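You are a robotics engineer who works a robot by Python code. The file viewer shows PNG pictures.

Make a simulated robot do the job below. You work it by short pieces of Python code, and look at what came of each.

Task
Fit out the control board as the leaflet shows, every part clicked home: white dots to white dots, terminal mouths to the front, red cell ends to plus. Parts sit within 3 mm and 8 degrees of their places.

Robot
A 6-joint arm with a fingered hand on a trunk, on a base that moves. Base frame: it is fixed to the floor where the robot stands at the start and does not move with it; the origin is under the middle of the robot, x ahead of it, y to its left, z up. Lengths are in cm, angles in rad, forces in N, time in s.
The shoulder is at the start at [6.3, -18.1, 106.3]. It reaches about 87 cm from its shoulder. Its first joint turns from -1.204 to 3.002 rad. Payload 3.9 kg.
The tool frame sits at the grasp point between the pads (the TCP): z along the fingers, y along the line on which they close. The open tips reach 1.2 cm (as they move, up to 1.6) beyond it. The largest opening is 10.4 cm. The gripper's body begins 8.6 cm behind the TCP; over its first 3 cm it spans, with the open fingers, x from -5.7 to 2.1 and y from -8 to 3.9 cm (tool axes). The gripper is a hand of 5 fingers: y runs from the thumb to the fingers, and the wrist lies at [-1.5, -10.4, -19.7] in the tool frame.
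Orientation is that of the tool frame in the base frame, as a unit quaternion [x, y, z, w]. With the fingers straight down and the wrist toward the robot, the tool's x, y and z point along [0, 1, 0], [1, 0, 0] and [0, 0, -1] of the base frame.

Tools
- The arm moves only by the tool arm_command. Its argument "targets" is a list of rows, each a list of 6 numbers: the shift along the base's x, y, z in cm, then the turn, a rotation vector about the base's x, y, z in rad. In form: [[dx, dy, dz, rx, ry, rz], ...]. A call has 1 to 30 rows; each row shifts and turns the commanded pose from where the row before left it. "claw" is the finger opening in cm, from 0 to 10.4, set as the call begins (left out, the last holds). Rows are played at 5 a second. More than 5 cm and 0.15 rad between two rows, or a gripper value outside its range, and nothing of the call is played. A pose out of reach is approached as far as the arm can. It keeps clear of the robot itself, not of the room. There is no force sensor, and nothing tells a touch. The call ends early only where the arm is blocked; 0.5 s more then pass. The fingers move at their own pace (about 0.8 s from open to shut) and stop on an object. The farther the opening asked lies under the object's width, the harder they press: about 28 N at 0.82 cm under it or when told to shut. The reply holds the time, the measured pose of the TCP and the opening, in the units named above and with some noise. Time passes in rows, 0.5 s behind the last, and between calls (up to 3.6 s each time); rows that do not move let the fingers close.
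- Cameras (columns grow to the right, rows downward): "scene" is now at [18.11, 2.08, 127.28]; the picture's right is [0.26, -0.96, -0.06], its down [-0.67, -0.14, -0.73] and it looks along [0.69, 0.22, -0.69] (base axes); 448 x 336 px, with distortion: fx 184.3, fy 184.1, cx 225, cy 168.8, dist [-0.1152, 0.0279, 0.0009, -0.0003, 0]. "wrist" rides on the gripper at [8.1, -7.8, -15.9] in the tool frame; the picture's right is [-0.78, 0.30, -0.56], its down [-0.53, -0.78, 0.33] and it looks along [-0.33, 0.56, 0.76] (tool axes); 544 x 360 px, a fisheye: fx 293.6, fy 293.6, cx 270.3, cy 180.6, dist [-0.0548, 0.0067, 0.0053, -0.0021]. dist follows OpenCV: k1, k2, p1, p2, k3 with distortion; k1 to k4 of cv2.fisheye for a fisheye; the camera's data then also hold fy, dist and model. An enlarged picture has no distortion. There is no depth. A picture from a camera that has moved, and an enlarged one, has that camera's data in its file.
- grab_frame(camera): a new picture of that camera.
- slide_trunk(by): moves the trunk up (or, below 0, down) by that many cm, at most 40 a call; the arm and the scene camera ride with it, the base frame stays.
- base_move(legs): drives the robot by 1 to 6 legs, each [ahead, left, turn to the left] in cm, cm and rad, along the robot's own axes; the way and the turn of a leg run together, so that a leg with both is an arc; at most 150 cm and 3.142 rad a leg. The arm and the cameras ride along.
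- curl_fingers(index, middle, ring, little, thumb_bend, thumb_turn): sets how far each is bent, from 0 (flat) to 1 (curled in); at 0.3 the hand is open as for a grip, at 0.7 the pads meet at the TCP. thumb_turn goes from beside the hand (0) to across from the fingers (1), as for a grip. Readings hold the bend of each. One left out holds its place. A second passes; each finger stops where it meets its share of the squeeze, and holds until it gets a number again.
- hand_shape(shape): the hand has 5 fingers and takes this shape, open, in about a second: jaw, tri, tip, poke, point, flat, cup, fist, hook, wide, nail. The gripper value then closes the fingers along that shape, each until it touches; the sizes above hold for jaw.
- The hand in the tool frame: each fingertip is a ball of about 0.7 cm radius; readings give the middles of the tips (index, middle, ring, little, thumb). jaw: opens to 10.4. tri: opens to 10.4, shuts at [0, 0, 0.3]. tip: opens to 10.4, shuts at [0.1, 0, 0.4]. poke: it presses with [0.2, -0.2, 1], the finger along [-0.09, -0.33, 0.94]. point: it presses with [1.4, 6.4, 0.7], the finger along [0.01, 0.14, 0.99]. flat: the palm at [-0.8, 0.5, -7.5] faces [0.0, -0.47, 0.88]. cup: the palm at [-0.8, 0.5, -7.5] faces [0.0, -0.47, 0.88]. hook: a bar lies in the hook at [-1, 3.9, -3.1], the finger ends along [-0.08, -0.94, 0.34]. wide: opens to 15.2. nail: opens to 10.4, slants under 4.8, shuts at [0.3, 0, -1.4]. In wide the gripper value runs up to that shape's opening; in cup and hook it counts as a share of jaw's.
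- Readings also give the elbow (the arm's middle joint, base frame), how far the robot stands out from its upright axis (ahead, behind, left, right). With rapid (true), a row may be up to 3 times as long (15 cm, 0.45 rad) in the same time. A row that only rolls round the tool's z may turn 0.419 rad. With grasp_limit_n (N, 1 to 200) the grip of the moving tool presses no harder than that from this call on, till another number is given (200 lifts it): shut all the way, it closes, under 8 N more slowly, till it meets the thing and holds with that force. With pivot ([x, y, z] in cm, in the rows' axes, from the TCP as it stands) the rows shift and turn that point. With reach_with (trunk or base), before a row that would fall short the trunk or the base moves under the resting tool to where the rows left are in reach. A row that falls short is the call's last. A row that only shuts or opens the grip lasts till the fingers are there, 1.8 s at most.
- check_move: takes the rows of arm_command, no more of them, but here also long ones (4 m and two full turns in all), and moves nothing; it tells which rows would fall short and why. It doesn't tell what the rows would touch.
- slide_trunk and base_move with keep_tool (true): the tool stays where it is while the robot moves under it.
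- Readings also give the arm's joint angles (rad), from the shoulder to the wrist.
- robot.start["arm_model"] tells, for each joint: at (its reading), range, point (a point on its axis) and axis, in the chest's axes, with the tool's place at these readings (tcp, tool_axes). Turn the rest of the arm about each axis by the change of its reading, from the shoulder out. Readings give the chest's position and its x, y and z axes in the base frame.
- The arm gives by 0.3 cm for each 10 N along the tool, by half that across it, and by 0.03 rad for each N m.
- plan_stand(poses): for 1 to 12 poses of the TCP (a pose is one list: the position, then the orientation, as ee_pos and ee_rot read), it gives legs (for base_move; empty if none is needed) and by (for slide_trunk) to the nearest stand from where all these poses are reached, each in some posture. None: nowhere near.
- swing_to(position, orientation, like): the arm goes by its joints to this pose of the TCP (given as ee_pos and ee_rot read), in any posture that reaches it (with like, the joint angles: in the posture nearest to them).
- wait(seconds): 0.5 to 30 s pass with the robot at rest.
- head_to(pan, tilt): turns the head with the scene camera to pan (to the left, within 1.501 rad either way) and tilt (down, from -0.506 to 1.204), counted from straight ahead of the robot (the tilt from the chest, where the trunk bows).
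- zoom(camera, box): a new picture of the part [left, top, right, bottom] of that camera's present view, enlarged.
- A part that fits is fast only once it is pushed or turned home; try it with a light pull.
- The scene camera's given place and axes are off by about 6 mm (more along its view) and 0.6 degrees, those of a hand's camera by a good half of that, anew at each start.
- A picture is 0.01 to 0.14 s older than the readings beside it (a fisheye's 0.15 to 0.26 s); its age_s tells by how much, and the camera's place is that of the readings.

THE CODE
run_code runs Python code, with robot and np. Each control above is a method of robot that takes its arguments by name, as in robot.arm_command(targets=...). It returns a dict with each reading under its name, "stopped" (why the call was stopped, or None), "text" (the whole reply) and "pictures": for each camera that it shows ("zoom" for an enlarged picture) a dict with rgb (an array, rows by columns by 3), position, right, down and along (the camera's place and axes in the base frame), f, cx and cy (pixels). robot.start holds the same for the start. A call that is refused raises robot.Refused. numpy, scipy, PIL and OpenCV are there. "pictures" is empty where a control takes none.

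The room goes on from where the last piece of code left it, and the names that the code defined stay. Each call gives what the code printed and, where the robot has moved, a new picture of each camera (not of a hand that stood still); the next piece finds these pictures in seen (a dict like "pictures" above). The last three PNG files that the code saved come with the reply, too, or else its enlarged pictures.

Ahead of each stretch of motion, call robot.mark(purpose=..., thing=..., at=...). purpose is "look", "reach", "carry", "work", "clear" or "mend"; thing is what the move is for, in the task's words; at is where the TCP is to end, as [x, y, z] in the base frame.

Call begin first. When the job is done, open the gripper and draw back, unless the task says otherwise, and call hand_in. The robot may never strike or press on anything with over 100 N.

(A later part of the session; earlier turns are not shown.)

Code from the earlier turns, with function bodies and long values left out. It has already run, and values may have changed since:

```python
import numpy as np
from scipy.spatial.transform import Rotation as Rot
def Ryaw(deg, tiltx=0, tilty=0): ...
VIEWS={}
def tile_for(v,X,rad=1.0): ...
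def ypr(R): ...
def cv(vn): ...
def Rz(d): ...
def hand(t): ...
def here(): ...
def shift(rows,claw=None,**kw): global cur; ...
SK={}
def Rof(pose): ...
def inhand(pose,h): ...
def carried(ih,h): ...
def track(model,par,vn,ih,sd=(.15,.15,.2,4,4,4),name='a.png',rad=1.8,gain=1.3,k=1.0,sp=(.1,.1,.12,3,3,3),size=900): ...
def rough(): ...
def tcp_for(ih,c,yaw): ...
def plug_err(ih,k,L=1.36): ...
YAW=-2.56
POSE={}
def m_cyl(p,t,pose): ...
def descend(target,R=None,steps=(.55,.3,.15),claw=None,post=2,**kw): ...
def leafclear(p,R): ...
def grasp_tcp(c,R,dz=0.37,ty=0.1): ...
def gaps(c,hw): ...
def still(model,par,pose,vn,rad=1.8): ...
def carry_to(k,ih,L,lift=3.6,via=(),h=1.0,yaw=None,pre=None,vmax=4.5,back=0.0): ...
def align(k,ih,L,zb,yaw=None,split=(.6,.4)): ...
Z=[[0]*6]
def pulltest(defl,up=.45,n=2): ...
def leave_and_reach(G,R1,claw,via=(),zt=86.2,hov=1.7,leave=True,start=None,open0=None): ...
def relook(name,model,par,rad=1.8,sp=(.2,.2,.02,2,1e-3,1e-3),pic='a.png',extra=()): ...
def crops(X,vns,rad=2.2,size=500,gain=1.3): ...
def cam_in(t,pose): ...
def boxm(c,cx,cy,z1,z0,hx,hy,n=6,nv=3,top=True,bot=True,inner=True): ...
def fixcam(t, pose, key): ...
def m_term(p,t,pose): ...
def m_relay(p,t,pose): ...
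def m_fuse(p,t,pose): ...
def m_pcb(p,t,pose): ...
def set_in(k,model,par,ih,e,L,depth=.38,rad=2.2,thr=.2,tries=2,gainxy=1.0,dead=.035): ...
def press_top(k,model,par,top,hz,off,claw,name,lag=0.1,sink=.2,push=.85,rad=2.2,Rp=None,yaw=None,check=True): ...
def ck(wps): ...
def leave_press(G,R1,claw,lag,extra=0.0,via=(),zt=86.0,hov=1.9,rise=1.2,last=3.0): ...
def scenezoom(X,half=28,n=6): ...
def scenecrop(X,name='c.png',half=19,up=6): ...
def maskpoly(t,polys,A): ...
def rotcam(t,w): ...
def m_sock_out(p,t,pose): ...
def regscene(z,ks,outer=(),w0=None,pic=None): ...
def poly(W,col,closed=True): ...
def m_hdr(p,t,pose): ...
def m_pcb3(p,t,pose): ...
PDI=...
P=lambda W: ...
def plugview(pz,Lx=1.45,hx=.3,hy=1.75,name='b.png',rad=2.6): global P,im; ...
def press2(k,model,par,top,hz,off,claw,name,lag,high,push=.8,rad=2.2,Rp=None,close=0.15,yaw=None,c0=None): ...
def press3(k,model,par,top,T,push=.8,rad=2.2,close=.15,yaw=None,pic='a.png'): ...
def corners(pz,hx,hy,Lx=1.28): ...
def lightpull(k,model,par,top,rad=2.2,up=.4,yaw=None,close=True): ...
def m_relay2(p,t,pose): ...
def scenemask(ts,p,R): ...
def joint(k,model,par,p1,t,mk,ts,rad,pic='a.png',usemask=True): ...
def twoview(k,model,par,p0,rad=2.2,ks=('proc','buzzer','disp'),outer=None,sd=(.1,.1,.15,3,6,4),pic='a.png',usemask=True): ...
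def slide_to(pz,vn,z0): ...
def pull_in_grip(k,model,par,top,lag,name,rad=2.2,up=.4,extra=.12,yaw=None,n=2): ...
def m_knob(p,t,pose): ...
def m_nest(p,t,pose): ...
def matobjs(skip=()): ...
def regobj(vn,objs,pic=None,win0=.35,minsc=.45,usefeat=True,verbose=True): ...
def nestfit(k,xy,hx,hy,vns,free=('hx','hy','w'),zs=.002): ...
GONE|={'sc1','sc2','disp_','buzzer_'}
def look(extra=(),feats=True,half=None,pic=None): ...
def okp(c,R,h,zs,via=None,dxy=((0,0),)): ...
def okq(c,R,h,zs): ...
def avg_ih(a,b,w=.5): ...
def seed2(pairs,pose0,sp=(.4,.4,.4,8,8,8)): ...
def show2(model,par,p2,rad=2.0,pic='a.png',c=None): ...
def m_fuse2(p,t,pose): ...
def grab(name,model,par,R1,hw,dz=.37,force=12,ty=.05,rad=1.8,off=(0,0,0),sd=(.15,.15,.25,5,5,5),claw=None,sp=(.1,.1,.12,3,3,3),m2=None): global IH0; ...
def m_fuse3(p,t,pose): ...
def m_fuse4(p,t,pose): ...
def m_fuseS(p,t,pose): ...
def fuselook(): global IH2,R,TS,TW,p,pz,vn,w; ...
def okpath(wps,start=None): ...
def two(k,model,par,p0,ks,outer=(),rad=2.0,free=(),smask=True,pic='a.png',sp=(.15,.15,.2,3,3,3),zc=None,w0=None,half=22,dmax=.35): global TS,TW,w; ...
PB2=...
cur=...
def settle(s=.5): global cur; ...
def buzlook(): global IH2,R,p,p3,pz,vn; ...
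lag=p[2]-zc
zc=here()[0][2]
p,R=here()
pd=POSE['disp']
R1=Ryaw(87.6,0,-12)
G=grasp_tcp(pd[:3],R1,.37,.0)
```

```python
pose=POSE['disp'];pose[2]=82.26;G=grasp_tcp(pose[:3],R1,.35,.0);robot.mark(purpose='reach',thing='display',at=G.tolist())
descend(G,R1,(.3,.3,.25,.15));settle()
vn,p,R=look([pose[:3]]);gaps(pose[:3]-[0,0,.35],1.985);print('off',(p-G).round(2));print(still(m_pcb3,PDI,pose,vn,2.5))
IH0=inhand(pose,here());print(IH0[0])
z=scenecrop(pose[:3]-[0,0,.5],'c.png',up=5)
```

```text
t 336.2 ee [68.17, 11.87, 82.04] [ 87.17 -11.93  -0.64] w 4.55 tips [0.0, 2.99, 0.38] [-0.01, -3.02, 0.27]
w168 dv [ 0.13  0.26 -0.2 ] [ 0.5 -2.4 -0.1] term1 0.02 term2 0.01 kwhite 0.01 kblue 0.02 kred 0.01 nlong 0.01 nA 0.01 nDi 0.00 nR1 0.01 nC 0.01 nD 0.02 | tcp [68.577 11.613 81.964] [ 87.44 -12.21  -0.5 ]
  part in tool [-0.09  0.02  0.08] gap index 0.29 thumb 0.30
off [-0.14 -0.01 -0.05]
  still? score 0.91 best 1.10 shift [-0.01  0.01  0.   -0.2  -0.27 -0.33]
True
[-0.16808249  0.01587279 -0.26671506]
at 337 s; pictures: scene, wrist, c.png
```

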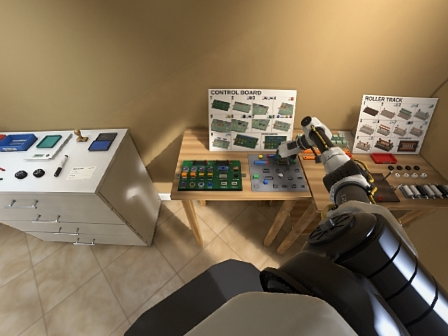

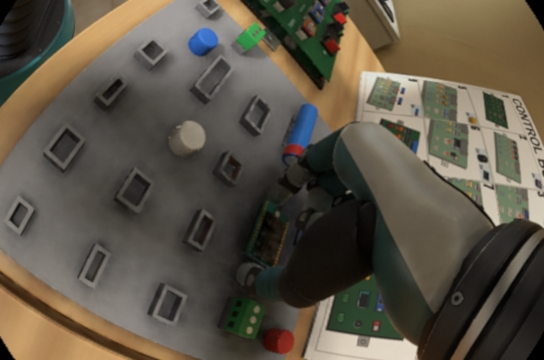

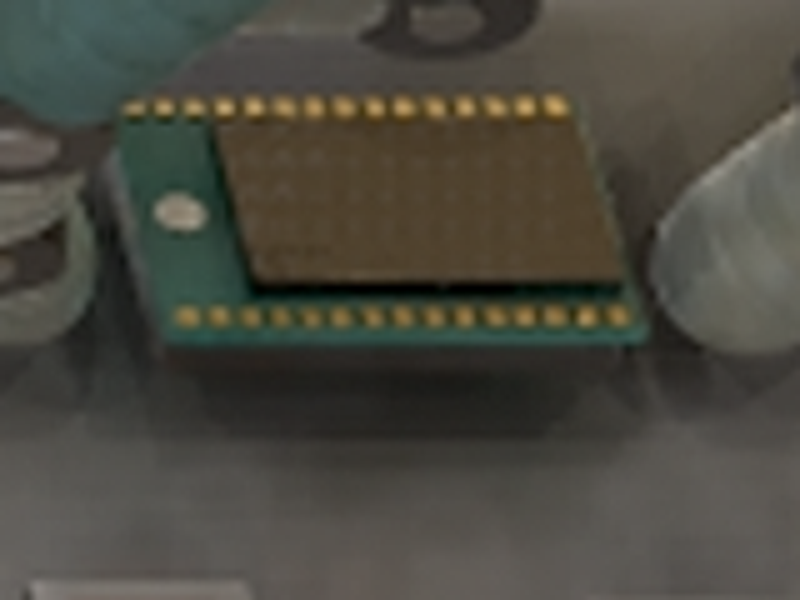

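```python
shift(Z,claw=0,grasp_limit_n=14);GONE.add('disp');settle()
vn,p,R=look([pose[:3]]);pz,IH=track(m_pcb3,PDI,vn,IH0,sd=(.15,.15,.25,4,5,5),gain=1.5,rad=2.6,sp=(.1,.1,.12,3,3,3))
z=scenecrop(pose[:3]-[0,0,.5],'c.png',up=5)
```

```text
t 338.0 ee [68.17, 11.85, 82.05] [ 87.17 -11.93  -0.64] w 3.25 tips [-0.06, 2.14, 0.35] [-0.02, -2.47, 0.38]
w169 dv [ 0.13  0.26 -0.21] [ 0.2 -2.5 -0.2] term1 0.01 term2 0.01 kwhite 0.02 kblue 0.02 kred 0.01 nlong 0.01 nA 0.01 nDi 0.00 nR1 0.01 nC 0.01 nD 0.02 | tcp [68.576 11.598 81.966] [ 87.43 -12.21  -0.53]
  search [68.72 11.57 82.51 -2.4  -1.77  3.69] 0.941
pose [68.695 11.55  82.539] [-2.4 -1.9  3.6] sd [0.014 0.009 0.016] [0.1 0.1 0.1] {} used 165/204 inl 0.73
  in hand [-0.239 -0.042 -0.534] moved [-0.071 -0.058 -0.268] [ 1.9  3.1 -0.2]
at 339 s; pictures: scene, wrist, a.png, c.png
```

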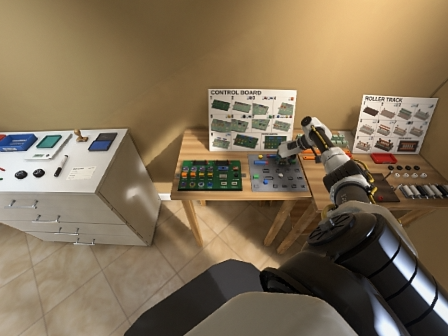

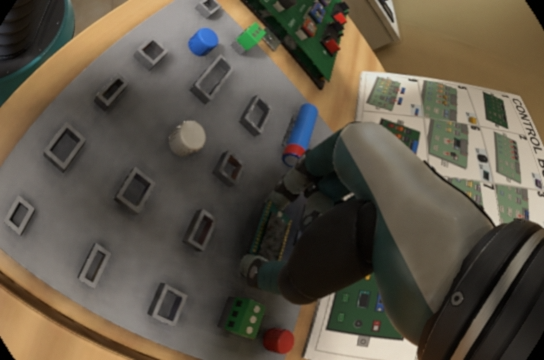

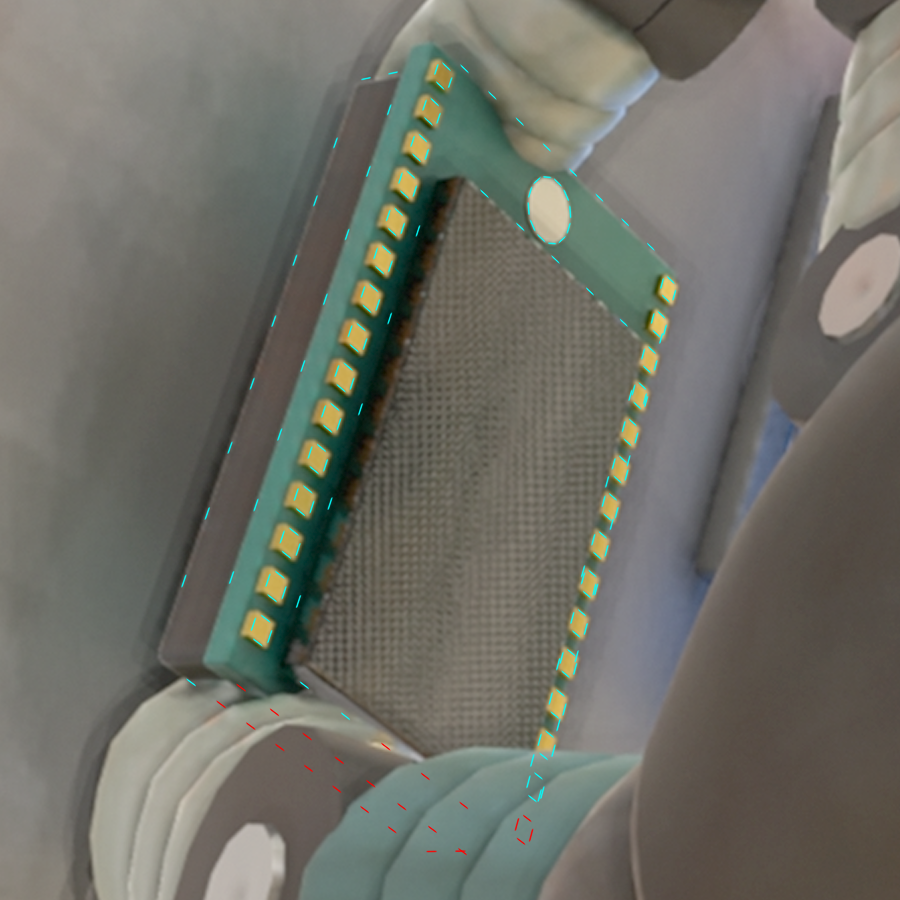

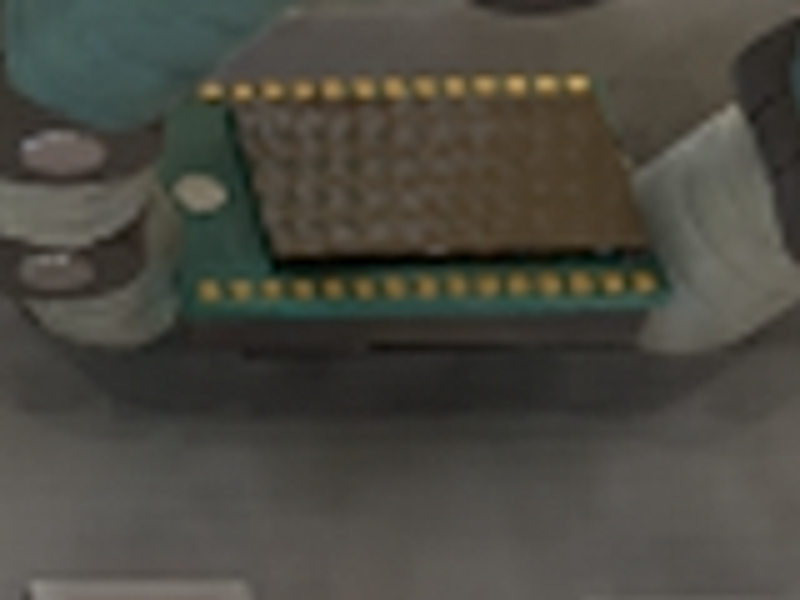

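```python
L=1.28;tp,tR=tcp_for(IH,SK['disp'][:3]+[0,0,L+.8],YAW);print(tp,ypr(tR))
robot.mark(purpose='carry',thing='display',at=tp.tolist())
carry_to('disp',IH,L,lift=3.9,h=.8);settle();SKIP=set()
vn,p,R=look([carried(IH,(tp,tR))[:3],SK['disp'][:3]],half=70)
pz,IH2=track(m_pcb3,PDI,vn,IH,sd=(.1,.1,.1,3,4,4),gain=1.3,rad=2.8,sp=(.1,.1,.12,3,3,3));e,_=plug_err(IH2,'disp',L)
z=scenecrop(pz[:3]-[0,0,.5],'c.png',up=5)
```

```text
[61.17777422 39.99914492 84.19012074] [ 87.25 -15.85   1.33]
t 342.3 ee [60.69, 40.08, 84.25] [ 87.09 -15.33   1.57] w 3.23 tips [-0.06, 2.14, 0.35] [-0.02, -2.47, 0.38]
  q [ 0.13  0.58  0.    1.78  0.96 -1.22 -0.94]
w170 n 13 rms 0.002 max 0.003 dv [-0.02  0.29 -0.02] [-1.4 -1.8  0.5]
  map tcp [61.12  39.79  84.208] [ 87.27 -15.8    1.58]
  search [61.25 39.75 84.74 -2.87  0.45  0.29] 0.899
pose [61.271 39.744 84.737] [-2.7  0.6  0.2] sd [0.021 0.014 0.021] [0.1 0.1 0.1] {} used 173/204 inl 0.82
  in hand [-0.291 -0.017 -0.469] moved [-0.052  0.025  0.065] [-0.2  0.2  0.3]
  plug bottom to socket top [-0.006  0.175 -0.77 ] yaw err 0.2 tilt [0.6 0.2]
at 343 s; pictures: scene, wrist, a.png, c.png
```

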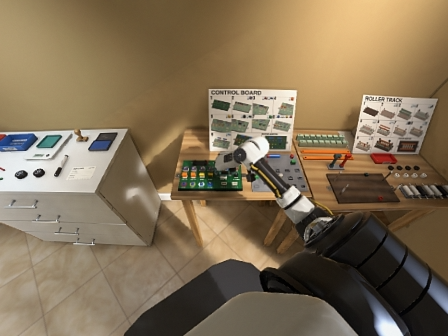

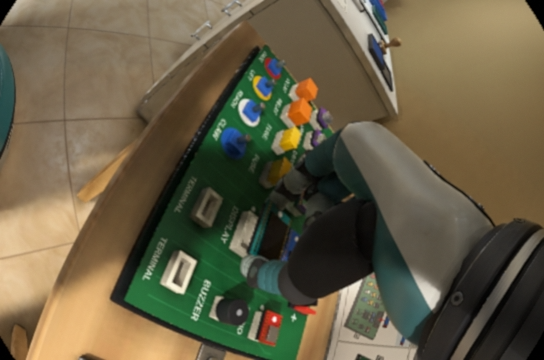

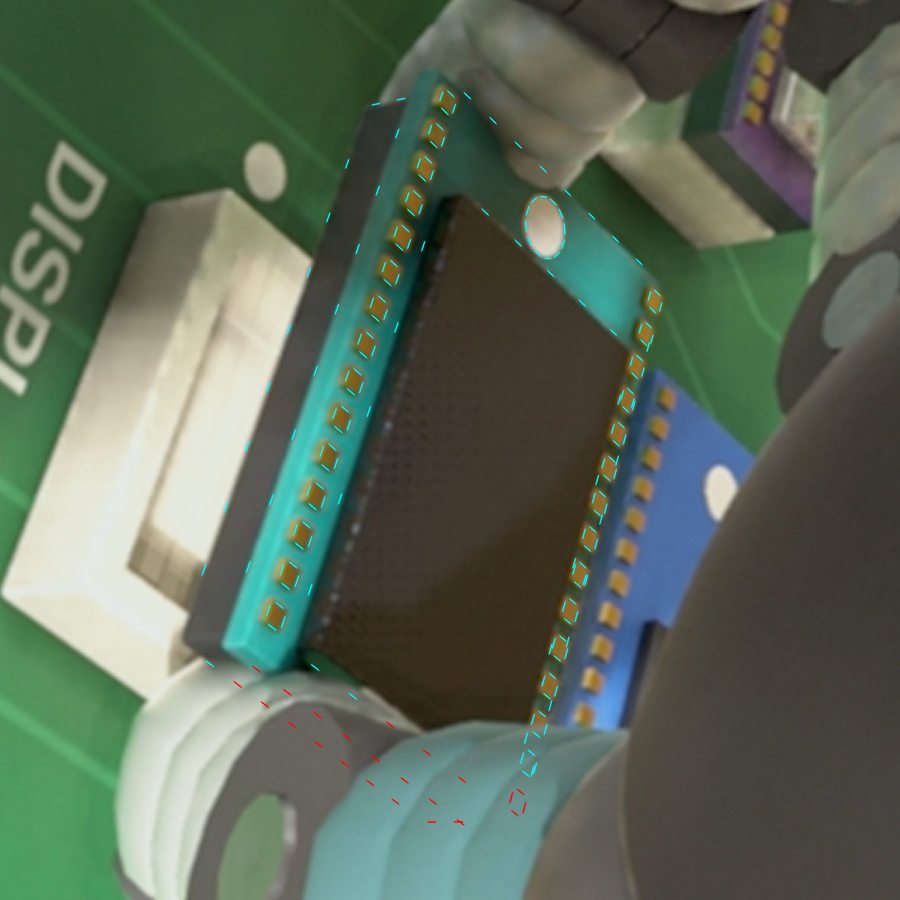

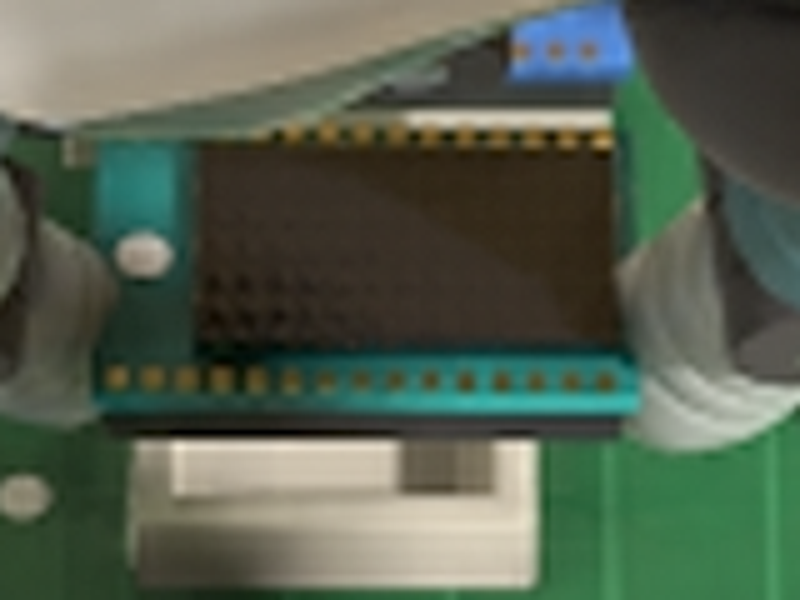

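```python
p3=two('disp',m_pcb3,PDI,pz,('T1',),('disp',),rad=2.8,sp=(.15,.15,.2,2,2,2),zc=pz[:3]+[-1.5,0,-2],w0=None,dmax=.25);IH3=inhand(p3,here());print(IH3[0]);e,_=plug_err(IH3,'disp',L)
```

```text
scene reg [-0.71 -6.21 -5.99] n 61 inl 0.93
  depth shift 0.01
pose [61.262 39.742 84.742] [-2.6  0.6  0.4] sd [0.006 0.003 0.005] [0.1 0.1 0.1] {} used 326/400 inl 0.83
[-0.28433994 -0.01963849 -0.47653964]
  plug bottom to socket top [ 0.007  0.176 -0.775] yaw err 0.0 tilt [0.6 0.4]
at 343 s; pictures: a.png
```

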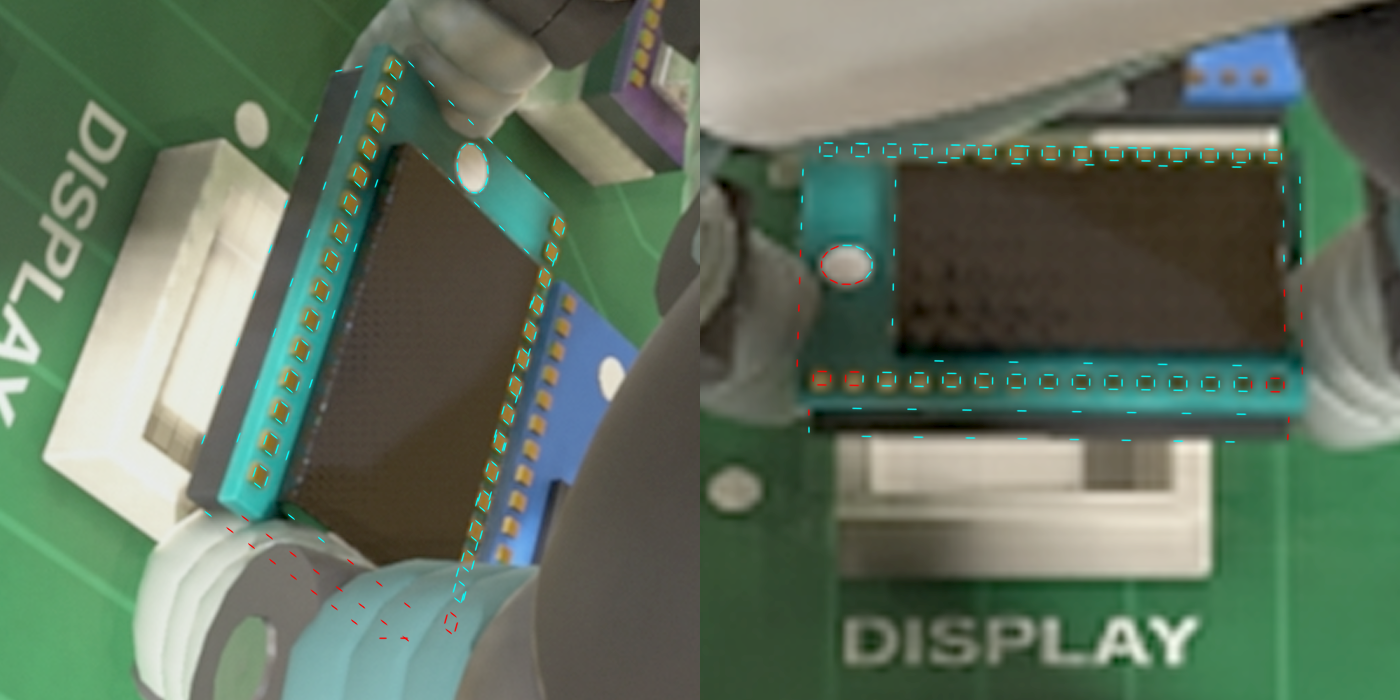

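```python
IH=IH3;robot.mark(purpose='carry',thing='display',at=tcp_for(IH,SK['disp'][:3]+[0,0,L+.25],YAW)[0].tolist())
shift(align('disp',IH,L,.25)+Z*2);settle();zc=None
def displook():
    global vn,p,R,pz,IH2,p3,e
    vn,p,R=look([carried(IH,rough())[:3],SK['disp'][:3]],half=70)
    if zc:print('lag',p[2]-zc)
    pz,IH2=track(m_pcb3,PDI,vn,IH,sd=(.08,.08,.1,2,4,4),sp=(.1,.1,.1,2,3,3),name=None,rad=2.8)
    p3=two('disp',m_pcb3,PDI,pz,('T1',),('disp',),rad=2.8,sp=(.15,.15,.2,2,2,2),zc=pz[:3]+[-1.5,0,-2],dmax=.2);IH2=inhand(p3,here());print(IH2[0]);e,_=plug_err(IH2,'disp',L)
displook()
```

```text
t 343.6 ee [60.82, 40.21, 83.89] [ 87.   -16.01   0.85] w 3.23 tips [-0.06, 2.14, 0.35] [-0.02, -2.47, 0.38]
w171 n 13 rms 0.004 max 0.011 dv [ 0.02  0.23 -0.03] [-0.7 -0.8 -1.4]
  map tcp [61.145 40.027 83.775] [ 87.28 -16.45   0.81]
  search [ 6.129e+01  4.000e+01  8.430e+01 -2.800e+00 -5.000e-02 -5.600e-01] 0.898
pose [61.296 39.993 84.301] [-2.7 -0.1 -0.4] sd [0.021 0.013 0.021] [0.1 0.1 0.1] {} used 176/204 inl 0.78
  in hand [-0.295 -0.013 -0.462] moved [-0.011  0.007  0.015] [-0.  -0.2  0.2]
scene reg [-1.31 -6.15 -5.22] n 61 inl 0.84
  depth shift -0.02
pose [61.279 39.984 84.317] [-2.6 -0.1 -0.3] sd [0.006 0.003 0.006] [0.1 0.1 0.1] {} used 325/400 inl 0.79
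[-0.28298146 -0.022461   -0.48257621]
  plug bottom to socket top [-0.027 -0.049 -0.35 ] yaw err 0.1 tilt [-0.1 -0.3]
at 344 s; pictures: scene, wrist, a.png
```

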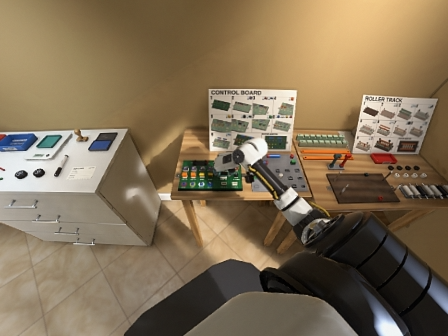

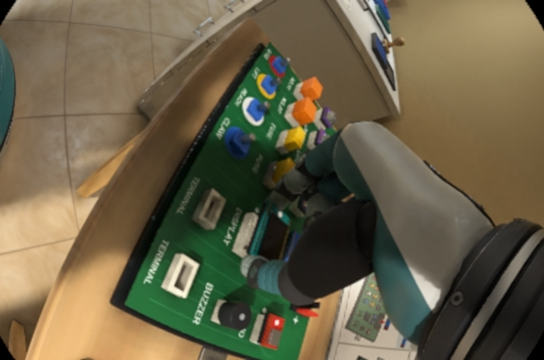

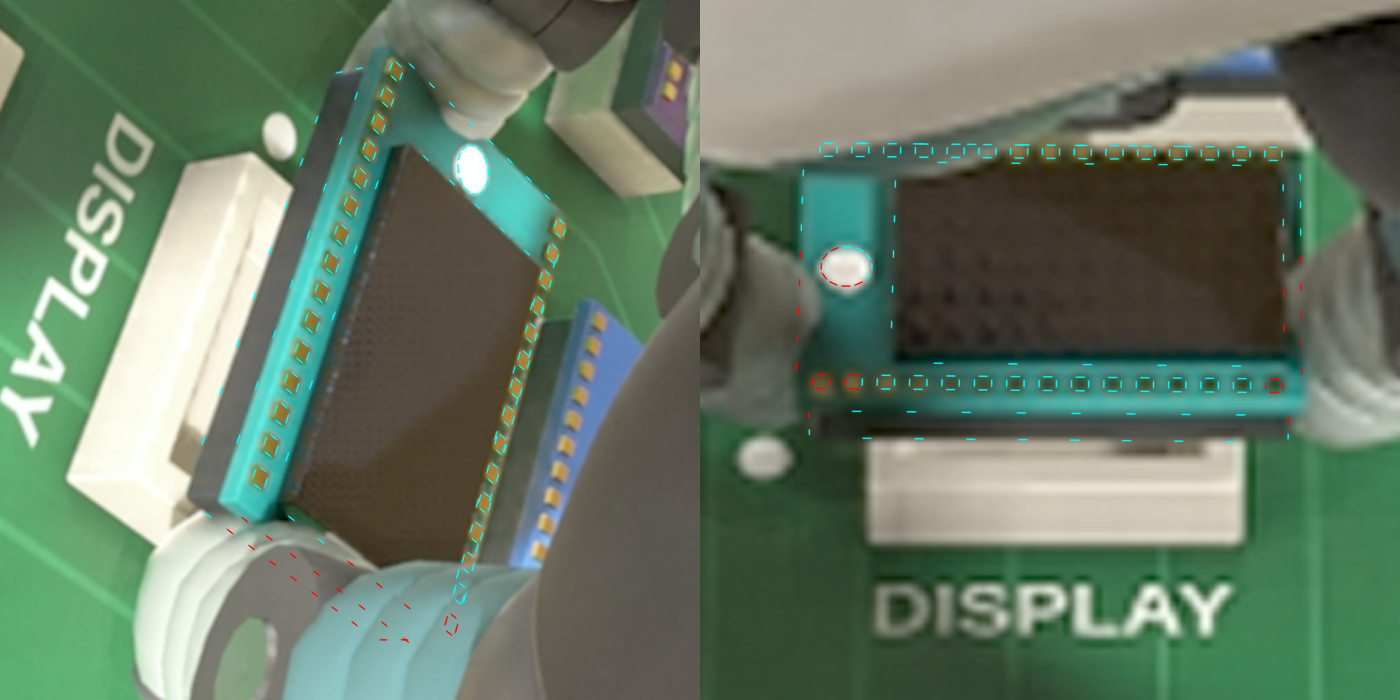

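```python
IH=IH2;p,R=here();robot.mark(purpose='work',thing='display',at=(p+e-[0,0,.6]).tolist())
shift([[-.03,-.045,-.1],[0,0,-.12],[0,0,-.13],[0,0,-.15],[0,0,-.2]]+Z*2);zc=p[2]-.7;settle()
displook()
```

```text
t 345.6 ee [60.73, 40.29, 83.22] [ 87.13 -16.12   0.98] w 3.23 tips [-0.06, 2.14, 0.35] [-0.02, -2.47, 0.38]
w172 n 12 rms 0.002 max 0.004 dv [ 0.04  0.29 -0.05] [-0.7 -0.7 -1.7]
  map tcp [61.065 40.048 83.225] [ 87.27 -16.6    0.92]
lag 0.15018518499731215
  search [61.16 40.05 83.8  -2.87 -0.58 -9.55] 0.969
pose [61.132 40.034 83.833] [-2.7 -0.5 -9.5] sd [0.018 0.012 0.018] [0.1 0.1 0.1] {} used 180/204 inl 0.87
  in hand [-0.239  0.007 -0.563] moved [ 0.044  0.03  -0.081] [-0.  -9.  -0.2]
scene reg [-1.47 -6.2  -5.01] n 60 inl 0.68
  depth shift -0.04
pose [61.1   40.013 83.866] [-2.7 -0.6 -9.3] sd [0.006 0.003 0.006] [0.1 0.1 0.1] {} used 330/400 inl 0.85
[-0.21771226 -0.01422242 -0.60438466]
  plug bottom to socket top [-0.047 -0.068  0.085] yaw err 0.1 tilt [-0.6 -9.3]
at 346 s; pictures: scene, wrist, a.png
```

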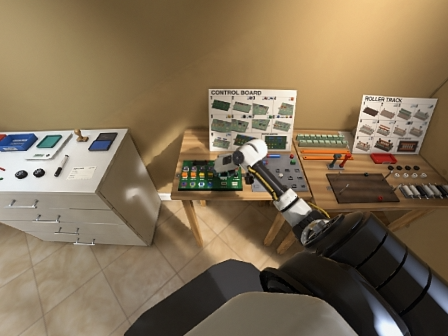

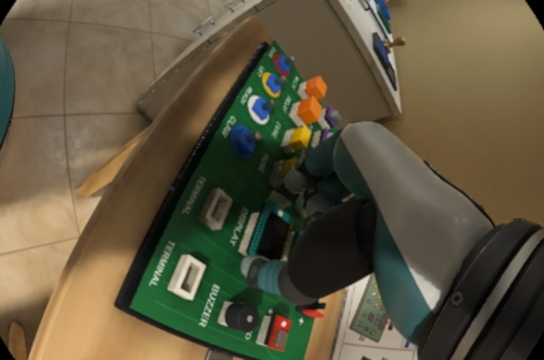

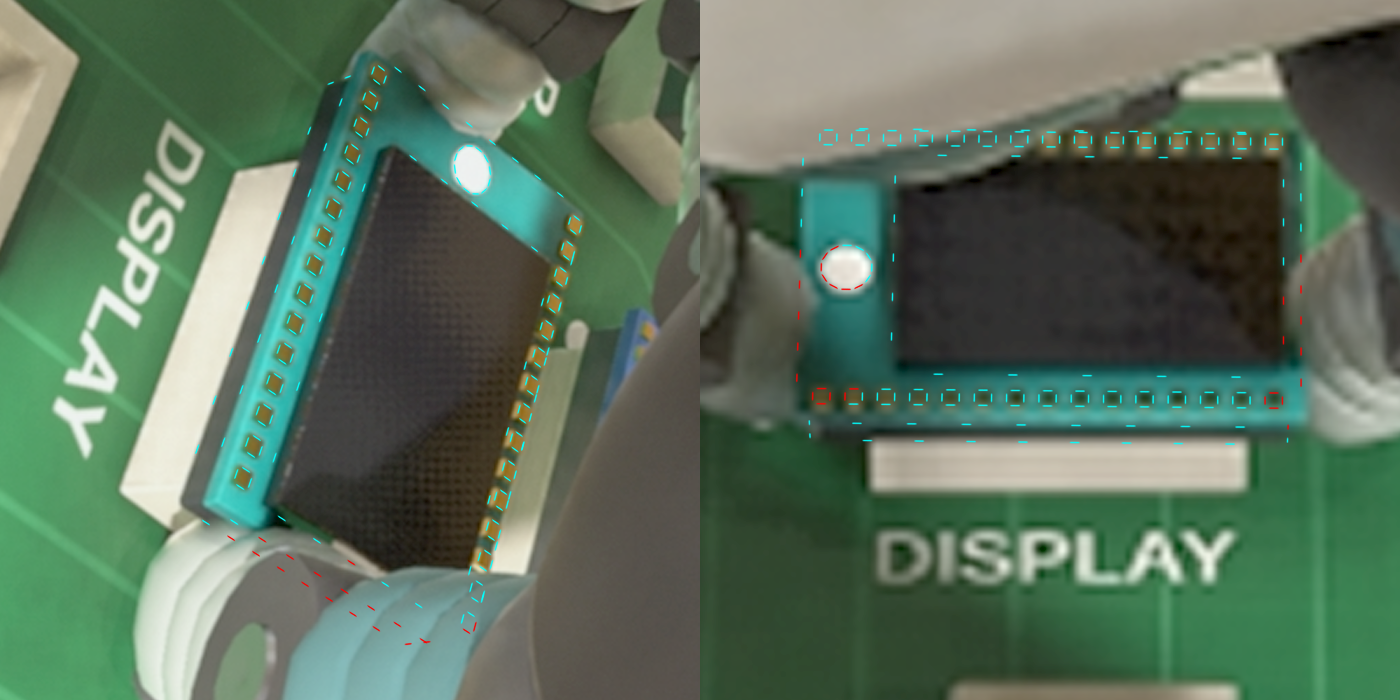

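```python
p,R=here();robot.mark(purpose='mend',thing='display',at=(p-[0,0,.2]).tolist())
a=np.radians(4.4)
shift([[0,0,.14],[-.06,-.07,0],[0,0,0],[.025,0,-.1,0,a,0],[.025,0,-.1,0,a,0]]+Z*2);zc-=.06;settle();IH=IH2
displook()
```

```text
t 347.6 ee [60.71, 40.27, 83.31] [86.85 -7.25  0.95] w 3.18 tips [-0.06, 2.14, 0.35] [-0.02, -2.47, 0.38]
w173 n 14 rms 0.003 max 0.008 dv [ 0.05  0.23 -0.03] [-2.5 -3.1 -0.1]
  map tcp [61.064 39.999 83.153] [87.24 -7.68  0.98]
lag 0.13796524565753998
  search [61.13 39.99 83.86 -2.82 -1.2  -7.02] 0.983
pose [61.094 39.967 83.907] [-2.8 -1.4 -6.8] sd [0.014 0.01  0.018] [0.1 0.1 0.1] {} used 181/204 inl 0.90
  in hand [-0.131 -0.012 -0.743] moved [ 0.087  0.002 -0.139] [ 0.6 -6.5  0. ]
scene reg [ 0.68 -6.32 -7.72] n 60 inl 0.95
  depth shift 0.06
pose [61.125 39.992 83.865] [-2.7 -1.3 -7. ] sd [0.005 0.003 0.006] [0.1 0.1 0.1] {} used 344/400 inl 0.88
[-0.15529875  0.01347154 -0.69793427]
  plug bottom to socket top [-0.022 -0.032  0.092] yaw err 0.1 tilt [-1.3 -7. ]
at 348 s; pictures: scene, wrist, a.png
```

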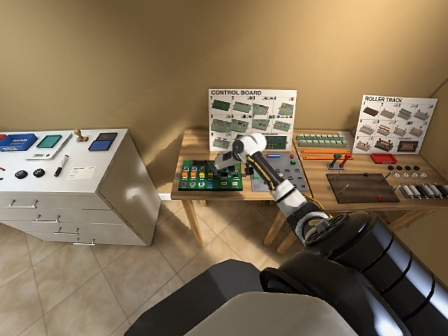

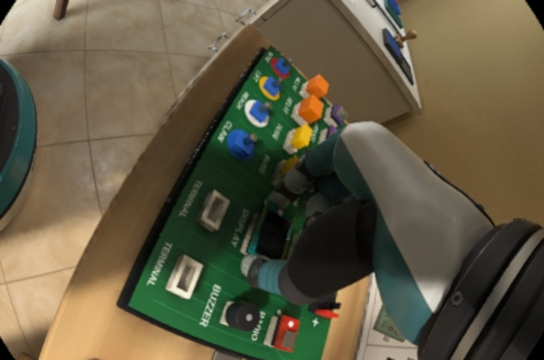

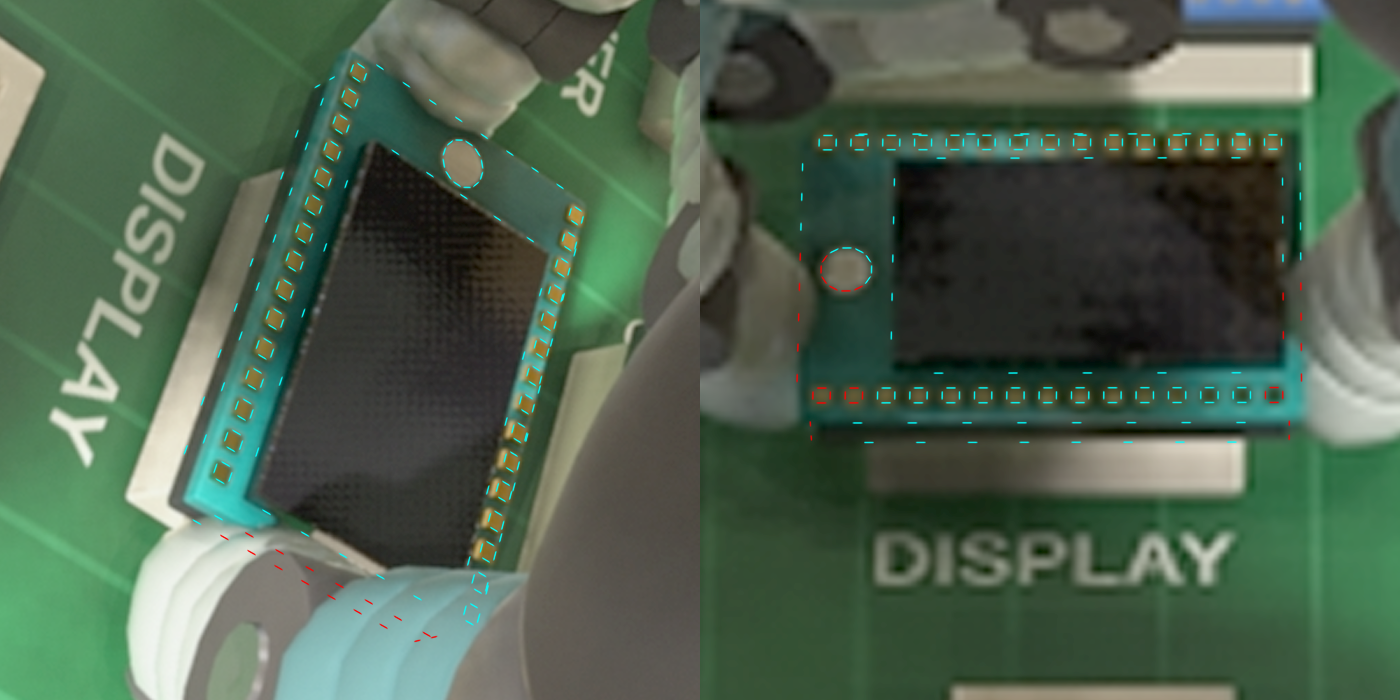

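```python
shift([[.08,-.02,0.02],[.07,0,0.02]]+Z*2);zc+=.04;settle();IH=IH2
displook()
```

```text
t 349.0 ee [60.83, 40.34, 83.24] [87.08 -7.13  0.97] w 3.19 tips [-0.06, 2.14, 0.35] [-0.02, -2.47, 0.38]
w174 n 14 rms 0.002 max 0.007 dv [ 0.16  0.17 -0.11] [-1.5 -1.9 -0.1]
  map tcp [61.121 39.988 83.169] [87.26 -7.59  0.97]
lag 0.11446348788682315
  search [61.13 39.99 83.86 -3.01 -1.31 -6.72] 0.993
pose [61.114 39.972 83.891] [-2.9 -1.4 -6.3] sd [0.014 0.01  0.018] [0.1 0.1 0.1] {} used 180/204 inl 0.89
  in hand [-0.089  0.001 -0.716] moved [ 0.067 -0.012 -0.018] [0.1 0.7 0.2]
scene reg [ 0.61 -6.42 -7.86] n 61 inl 0.90
  depth shift 0.04
pose [61.128 39.984 83.872] [-2.8 -1.3 -6.4] sd [0.005 0.003 0.006] [0.1 0.1 0.1] {} used 335/400 inl 0.84
[-0.09951413  0.01311859 -0.69492323]
  plug bottom to socket top [-0.01  -0.023  0.088] yaw err 0.2 tilt [-1.3 -6.4]
at 350 s; pictures: scene, wrist, a.png
```

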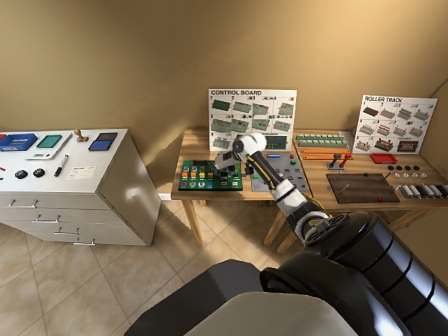

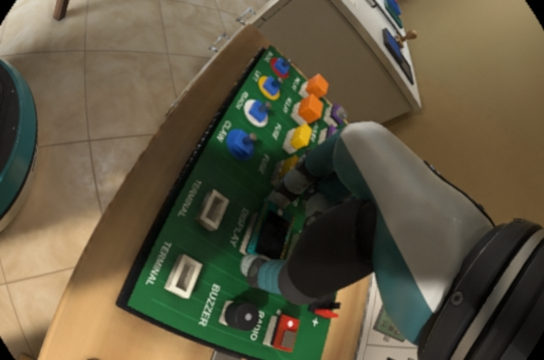

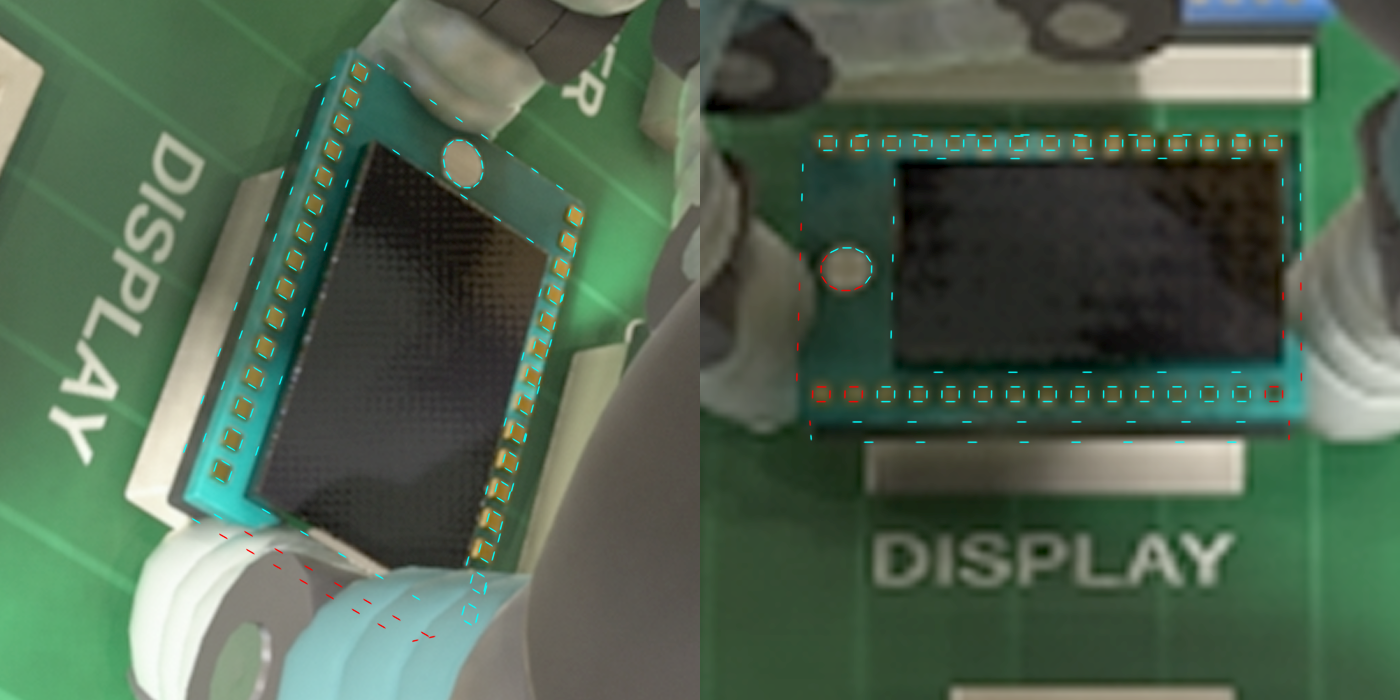

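```python
for v in('w73','w75','w76','w77','w92','w94','w96','w99','w100','w101','w102','w103'):
    c=VIEWS[v]['cur'];p_,R_=hand(cv(v)['full']);print(v,p_.round(2),ypr(R_),c['width'],c['fingertips'][0],c['fingertips'][4])
```

```text
w73 [65.06 34.65 84.29] [-2.47 -0.38  0.06] 0.53 [0.2, 0.52, 0.27] [0.06, -0.88, 0.23]
w75 [65.09 33.82 84.25] [-2.45 -0.58 -0.33] 0.0 [0.09, 0.49, 0.38] [-0.18, -0.37, 0.35]
w76 [65.09 33.96 84.16] [-2.48 -0.76 -0.3 ] 0.0 [0.24, 0.41, 0.43] [-0.32, -0.44, 0.19]
w77 [64.98 33.95 84.42] [-2.45 -0.17 -0.35] 2.57 [-0.03, 2.2, 0.42] [0.0, -2.14, 0.31]
w92 [65.5  40.27 84.67] [87.3  -0.21 -1.06] 1.64 [0.0, 1.98, 0.37] [0.07, -1.98, 0.46]
w94 [65.33 40.37 84.67] [87.39  0.25 -0.22] 0.0 [0.17, 0.14, 0.38] [-0.48, -0.32, 0.27]
w96 [65.33 39.82 84.51] [87.45  0.3  -0.1 ] 0.0 [0.22, 0.12, 0.23] [0.6, -0.3, -4.1]
w99 [65.28 40.   84.68] [ 8.743e+01  4.100e-01 -5.000e-02] 0.52 [0.16, 0.85, 0.45] [-0.03, -1.07, 0.26]
w100 [65.32 40.11 84.53] [ 8.748e+01  4.100e-01 -2.000e-02] 0.52 [0.11, 0.99, 0.51] [0.14, -0.98, 0.36]
w101 [65.39 40.11 84.2 ] [8.744e+01 2.300e-01 6.000e-02] 0.6 [0.11, 0.99, 0.51] [0.12, -1.08, 0.31]
w102 [65.52 39.9  83.99] [ 8.736e+01  4.000e-02 -2.700e-01] 0.74 [0.25, 0.42, 0.22] [-0.02, -0.67, 0.14]
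w103 [65.28 39.95 83.62] [-2.47 -0.19  0.27] 1.73 [0.07, 1.51, 0.31] [0.06, -1.57, 0.31]
at 350 s; pictures: none, as the robot has not moved
```

```python
p,R=here();Rp=Ryaw(-2.6,-3,0);Rm=Rz(90)@Rp
mid=Rp@np.array([.09,-.055,.38]);T=np.r_[np.array([61.22,39.95])-mid[:2],85.55];print(T)
print(okpath([(T,Rm),(T,Rp),(T-[0,0,2],Rp)]))
robot.mark(purpose='mend',thing='display',at=T.tolist())
rv=Rot.from_matrix(Rm@R.T).as_rotvec();d=T-p
shift([[0,0,0],[0,0,.6],[0,0,.9],np.r_[d[:2],d[2]+.1-1.5,rv*.999]],claw=4.5)
ax=Rm[:,2];a=np.radians(90)/5
shift([np.r_[0,0,0,ax*a]]*5+Z,claw=.42,grasp_limit_n=200);settle()
vn,p,R=look([p3[:3]],half=70)
pz,_=track(m_pcb3,PDI,vn,inhand(p3,here()),sd=(.08,.08,.1,2,4,4),sp=(.1,.1,.1,2,3,3),rad=2.8);e,_=plug_err(inhand(pz,here()),'disp',L)
```

```text
[61.25091822 39.85850327 85.55      ]
ok
t 351.6 ee [61.0, 40.08, 85.51] [87.12  0.39  2.88] w 4.52 tips [0.03, 2.91, 0.4] [0.01, -3.04, 0.4]
t 353.2 ee [61.0, 40.01, 85.52] [-3.    0.15  3.65] w 0.57 tips [0.19, 0.57, 0.35] [0.02, -0.68, 0.17]
w175 n 19 rms 0.005 max 0.013 dv [0.06 0.11 0.02] [ 1.4 -1.3  1.3]
  map tcp [61.018 39.775 85.433] [-2.69 -0.02  3.13]
  search [61.15 40.11 83.82 -2.26 -5.38 -6.46] 0.787
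pose [61.146 40.109 83.827] [-2.3 -5.7 -6.2] sd [0.011 0.009 0.025] [0.1 0.3 0.3] {} used 133/204 inl 0.86
  in hand [0.251 0.117 1.622] moved [0.122 0.013 0.051] [ 0.  -4.4 -0.2]
  plug bottom to socket top [-0.025 -0.051  0.127] yaw err -0.3 tilt [-5.7 -6.2]
at 354 s; pictures: scene, wrist, a.png
```

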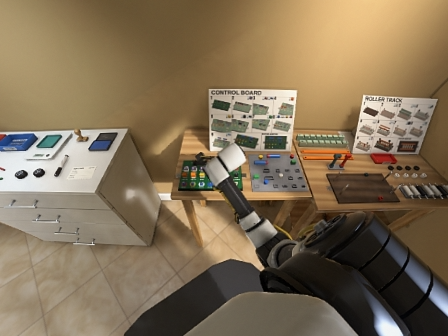

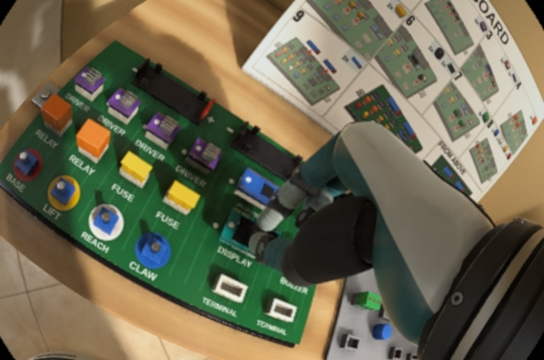

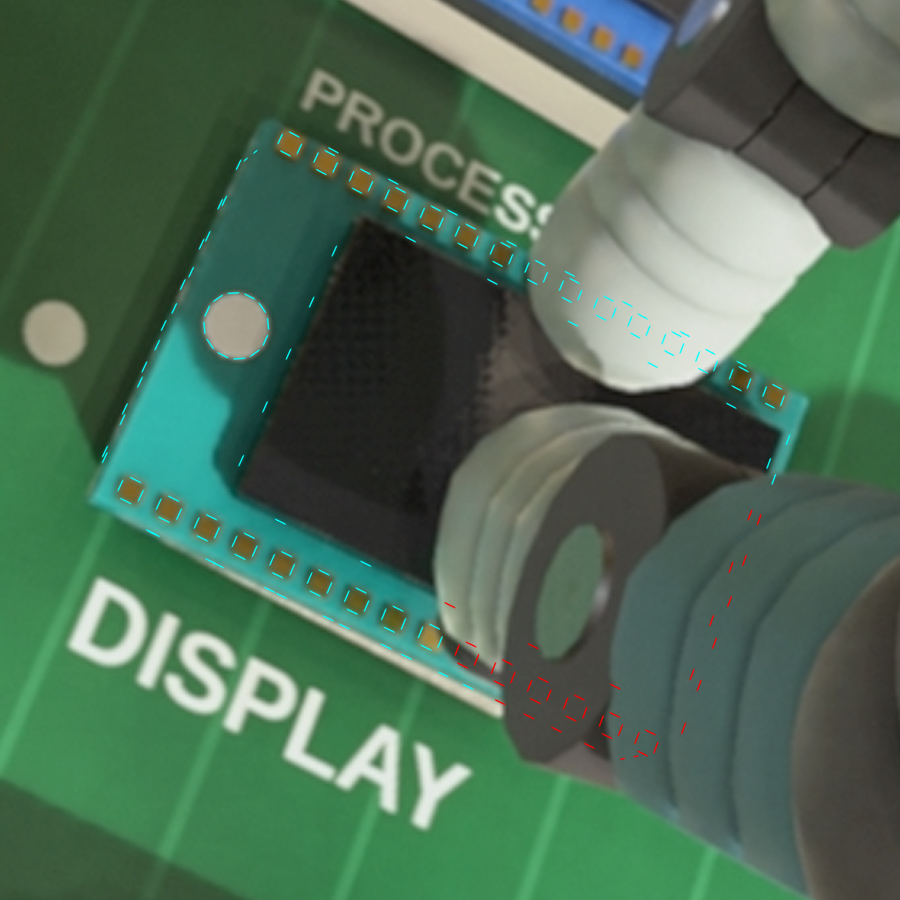

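```python
f=np.array(cur['fingertips']);print(f[0],f[4],cur['width'])
Rp=Ryaw(-2.6,-4.5,0);mid=Rp@((f[0]+f[4])/2);c=pz[:3]+.2*Rof(pz)[:,2]
T=np.r_[c[:2]+[.04,-.08]-mid[:2],85.02];print(T,c)
robot.mark(purpose='mend',thing='display',at=T.tolist())
p,R=here();d=T-p;rv=Rot.from_matrix(Rp@R.T).as_rotvec()
shift([np.r_[d[:2],-.05,rv],[0,0,0],[0,0,(d[2]+.05)*.6],[0,0,(d[2]+.05)*.4],[.05,-.07,-.07],[.05,-.07,-.07]]+Z*2);zc=T[2]-.14;settle()
def pl():
    global vn,p,R,pz,e
    q=pz.copy();vn,p,R=look([pz[:3]],half=70);print('lag %.2f'%(p[2]-zc))
    pz,_=track(m_pcb3,PDI,vn,inhand(q,here()),sd=(.1,.1,.12,2,4,4),sp=(.1,.1,.1,2,3,3),rad=2.8);e,_=plug_err(inhand(pz,here()),'disp',L)
    f=np.array(cur['fingertips']);print('  tips rel socket',(p+R@f[0]-SK['disp'][:3]).round(2),(p+R@f[4]-SK['disp'][:3]).round(2))
pl()
```

```text
[0.16 0.8  0.42] [-0.04 -1.    0.26] 0.57
[61.23509602 39.98501021 85.02      ] [61.12487733 40.12826065 84.02491766]
t 355.3 ee [61.45, 40.0, 84.8] [-2.92 -4.3   0.13] w 0.57 tips [0.16, 0.8, 0.42] [-0.04, -1.0, 0.26]
w176 n 19 rms 0.006 max 0.015 dv [0.14 0.05 0.05] [ 0.3 -0.1 -0. ]
  map tcp [61.441 39.751 84.857] [-2.61 -4.52 -0.35]
lag -0.02
  search [61.16 40.09 83.8  -2.48 -6.23 -5.75] 0.842
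pose [61.17  40.072 83.776] [-2.6 -6.4 -5.9] sd [0.011 0.01  0.022] [0.1 0.2 0.3] {} used 145/204 inl 0.93
  in hand [ 0.311 -0.37   1.054] moved [-0.036  0.021  0.053] [ 0.3 -0.8  0.3]
  plug bottom to socket top [-0.041  0.003  0.177] yaw err 0.0 tilt [-6.4 -5.9]
  tips rel socket [ 1.02 -0.06  1.81] [-0.8  -0.18  1.83]
at 356 s; pictures: scene, wrist, a.png
```

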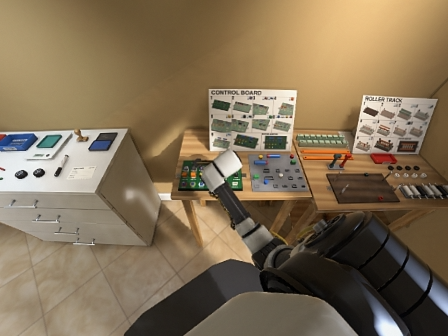

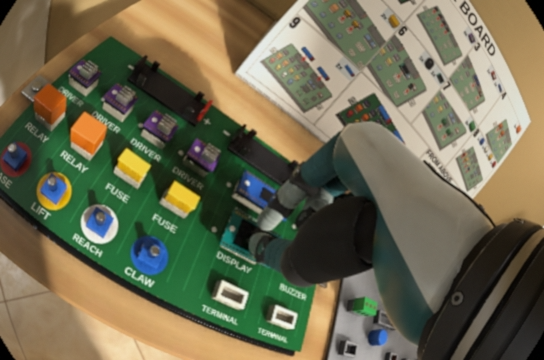

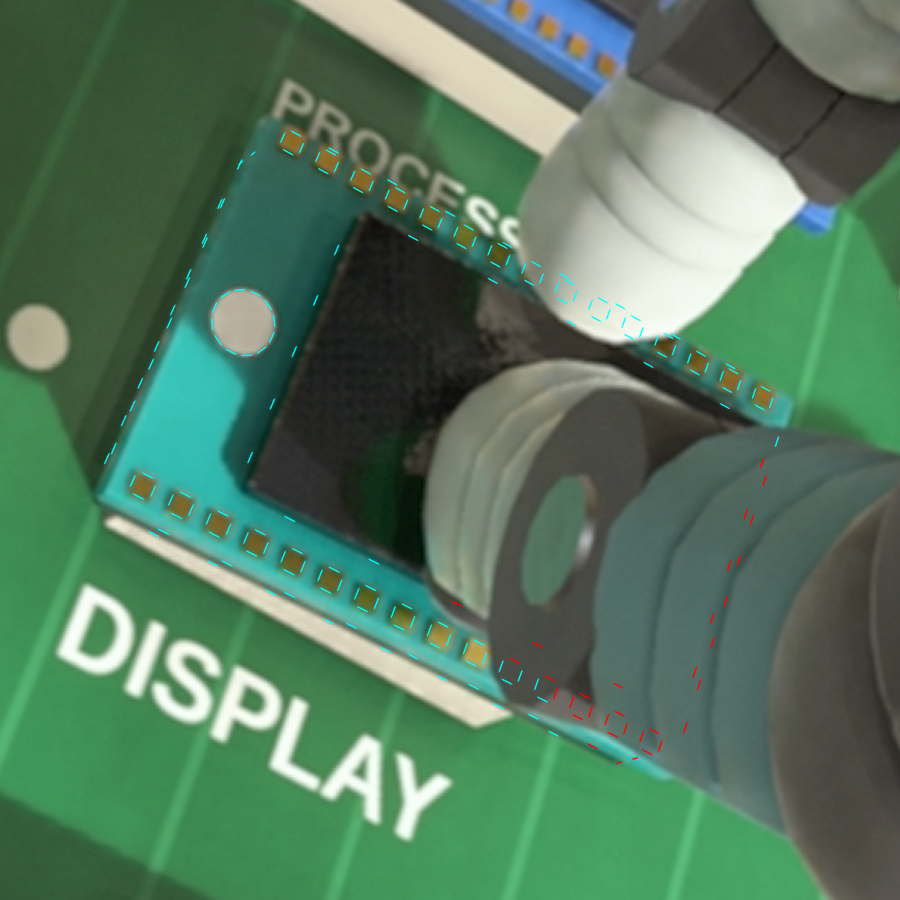

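```python
shift([[-.03,0,-.15],[0,0,-.2]]+Z*2);zc-=.35;settle();pl()
```

```text
t 356.9 ee [61.3, 40.1, 84.89] [-2.91 -4.39  0.21] w 0.44 tips [0.16, 0.8, 0.42] [0.03, -0.9, 0.29]
w177 n 20 rms 0.005 max 0.022 dv [-0.02  0.06  0.11] [-0.5 -0.8  1.3]
  map tcp [61.339 39.765 84.742] [-2.6  -4.59 -0.21]
lag 0.21
  search [ 61.08  40.03  83.72  -2.92  -4.82 -10.73] 0.793
pose [61.067 40.038 83.733] [ -3.   -4.6 -10.4] sd [0.011 0.01  0.022] [0.1 0.3 0.3] {} used 138/204 inl 0.90
  in hand [ 0.26  -0.364  0.983] moved [-0.039 -0.104  0.035] [-4.4  2.   0.2]
  plug bottom to socket top [-0.038 -0.004  0.21 ] yaw err 0.4 tilt [ -4.6 -10.4]
  tips rel socket [ 0.92 -0.04  1.7 ] [-0.93 -0.13  1.63]
at 357 s; pictures: scene, wrist, a.png
```

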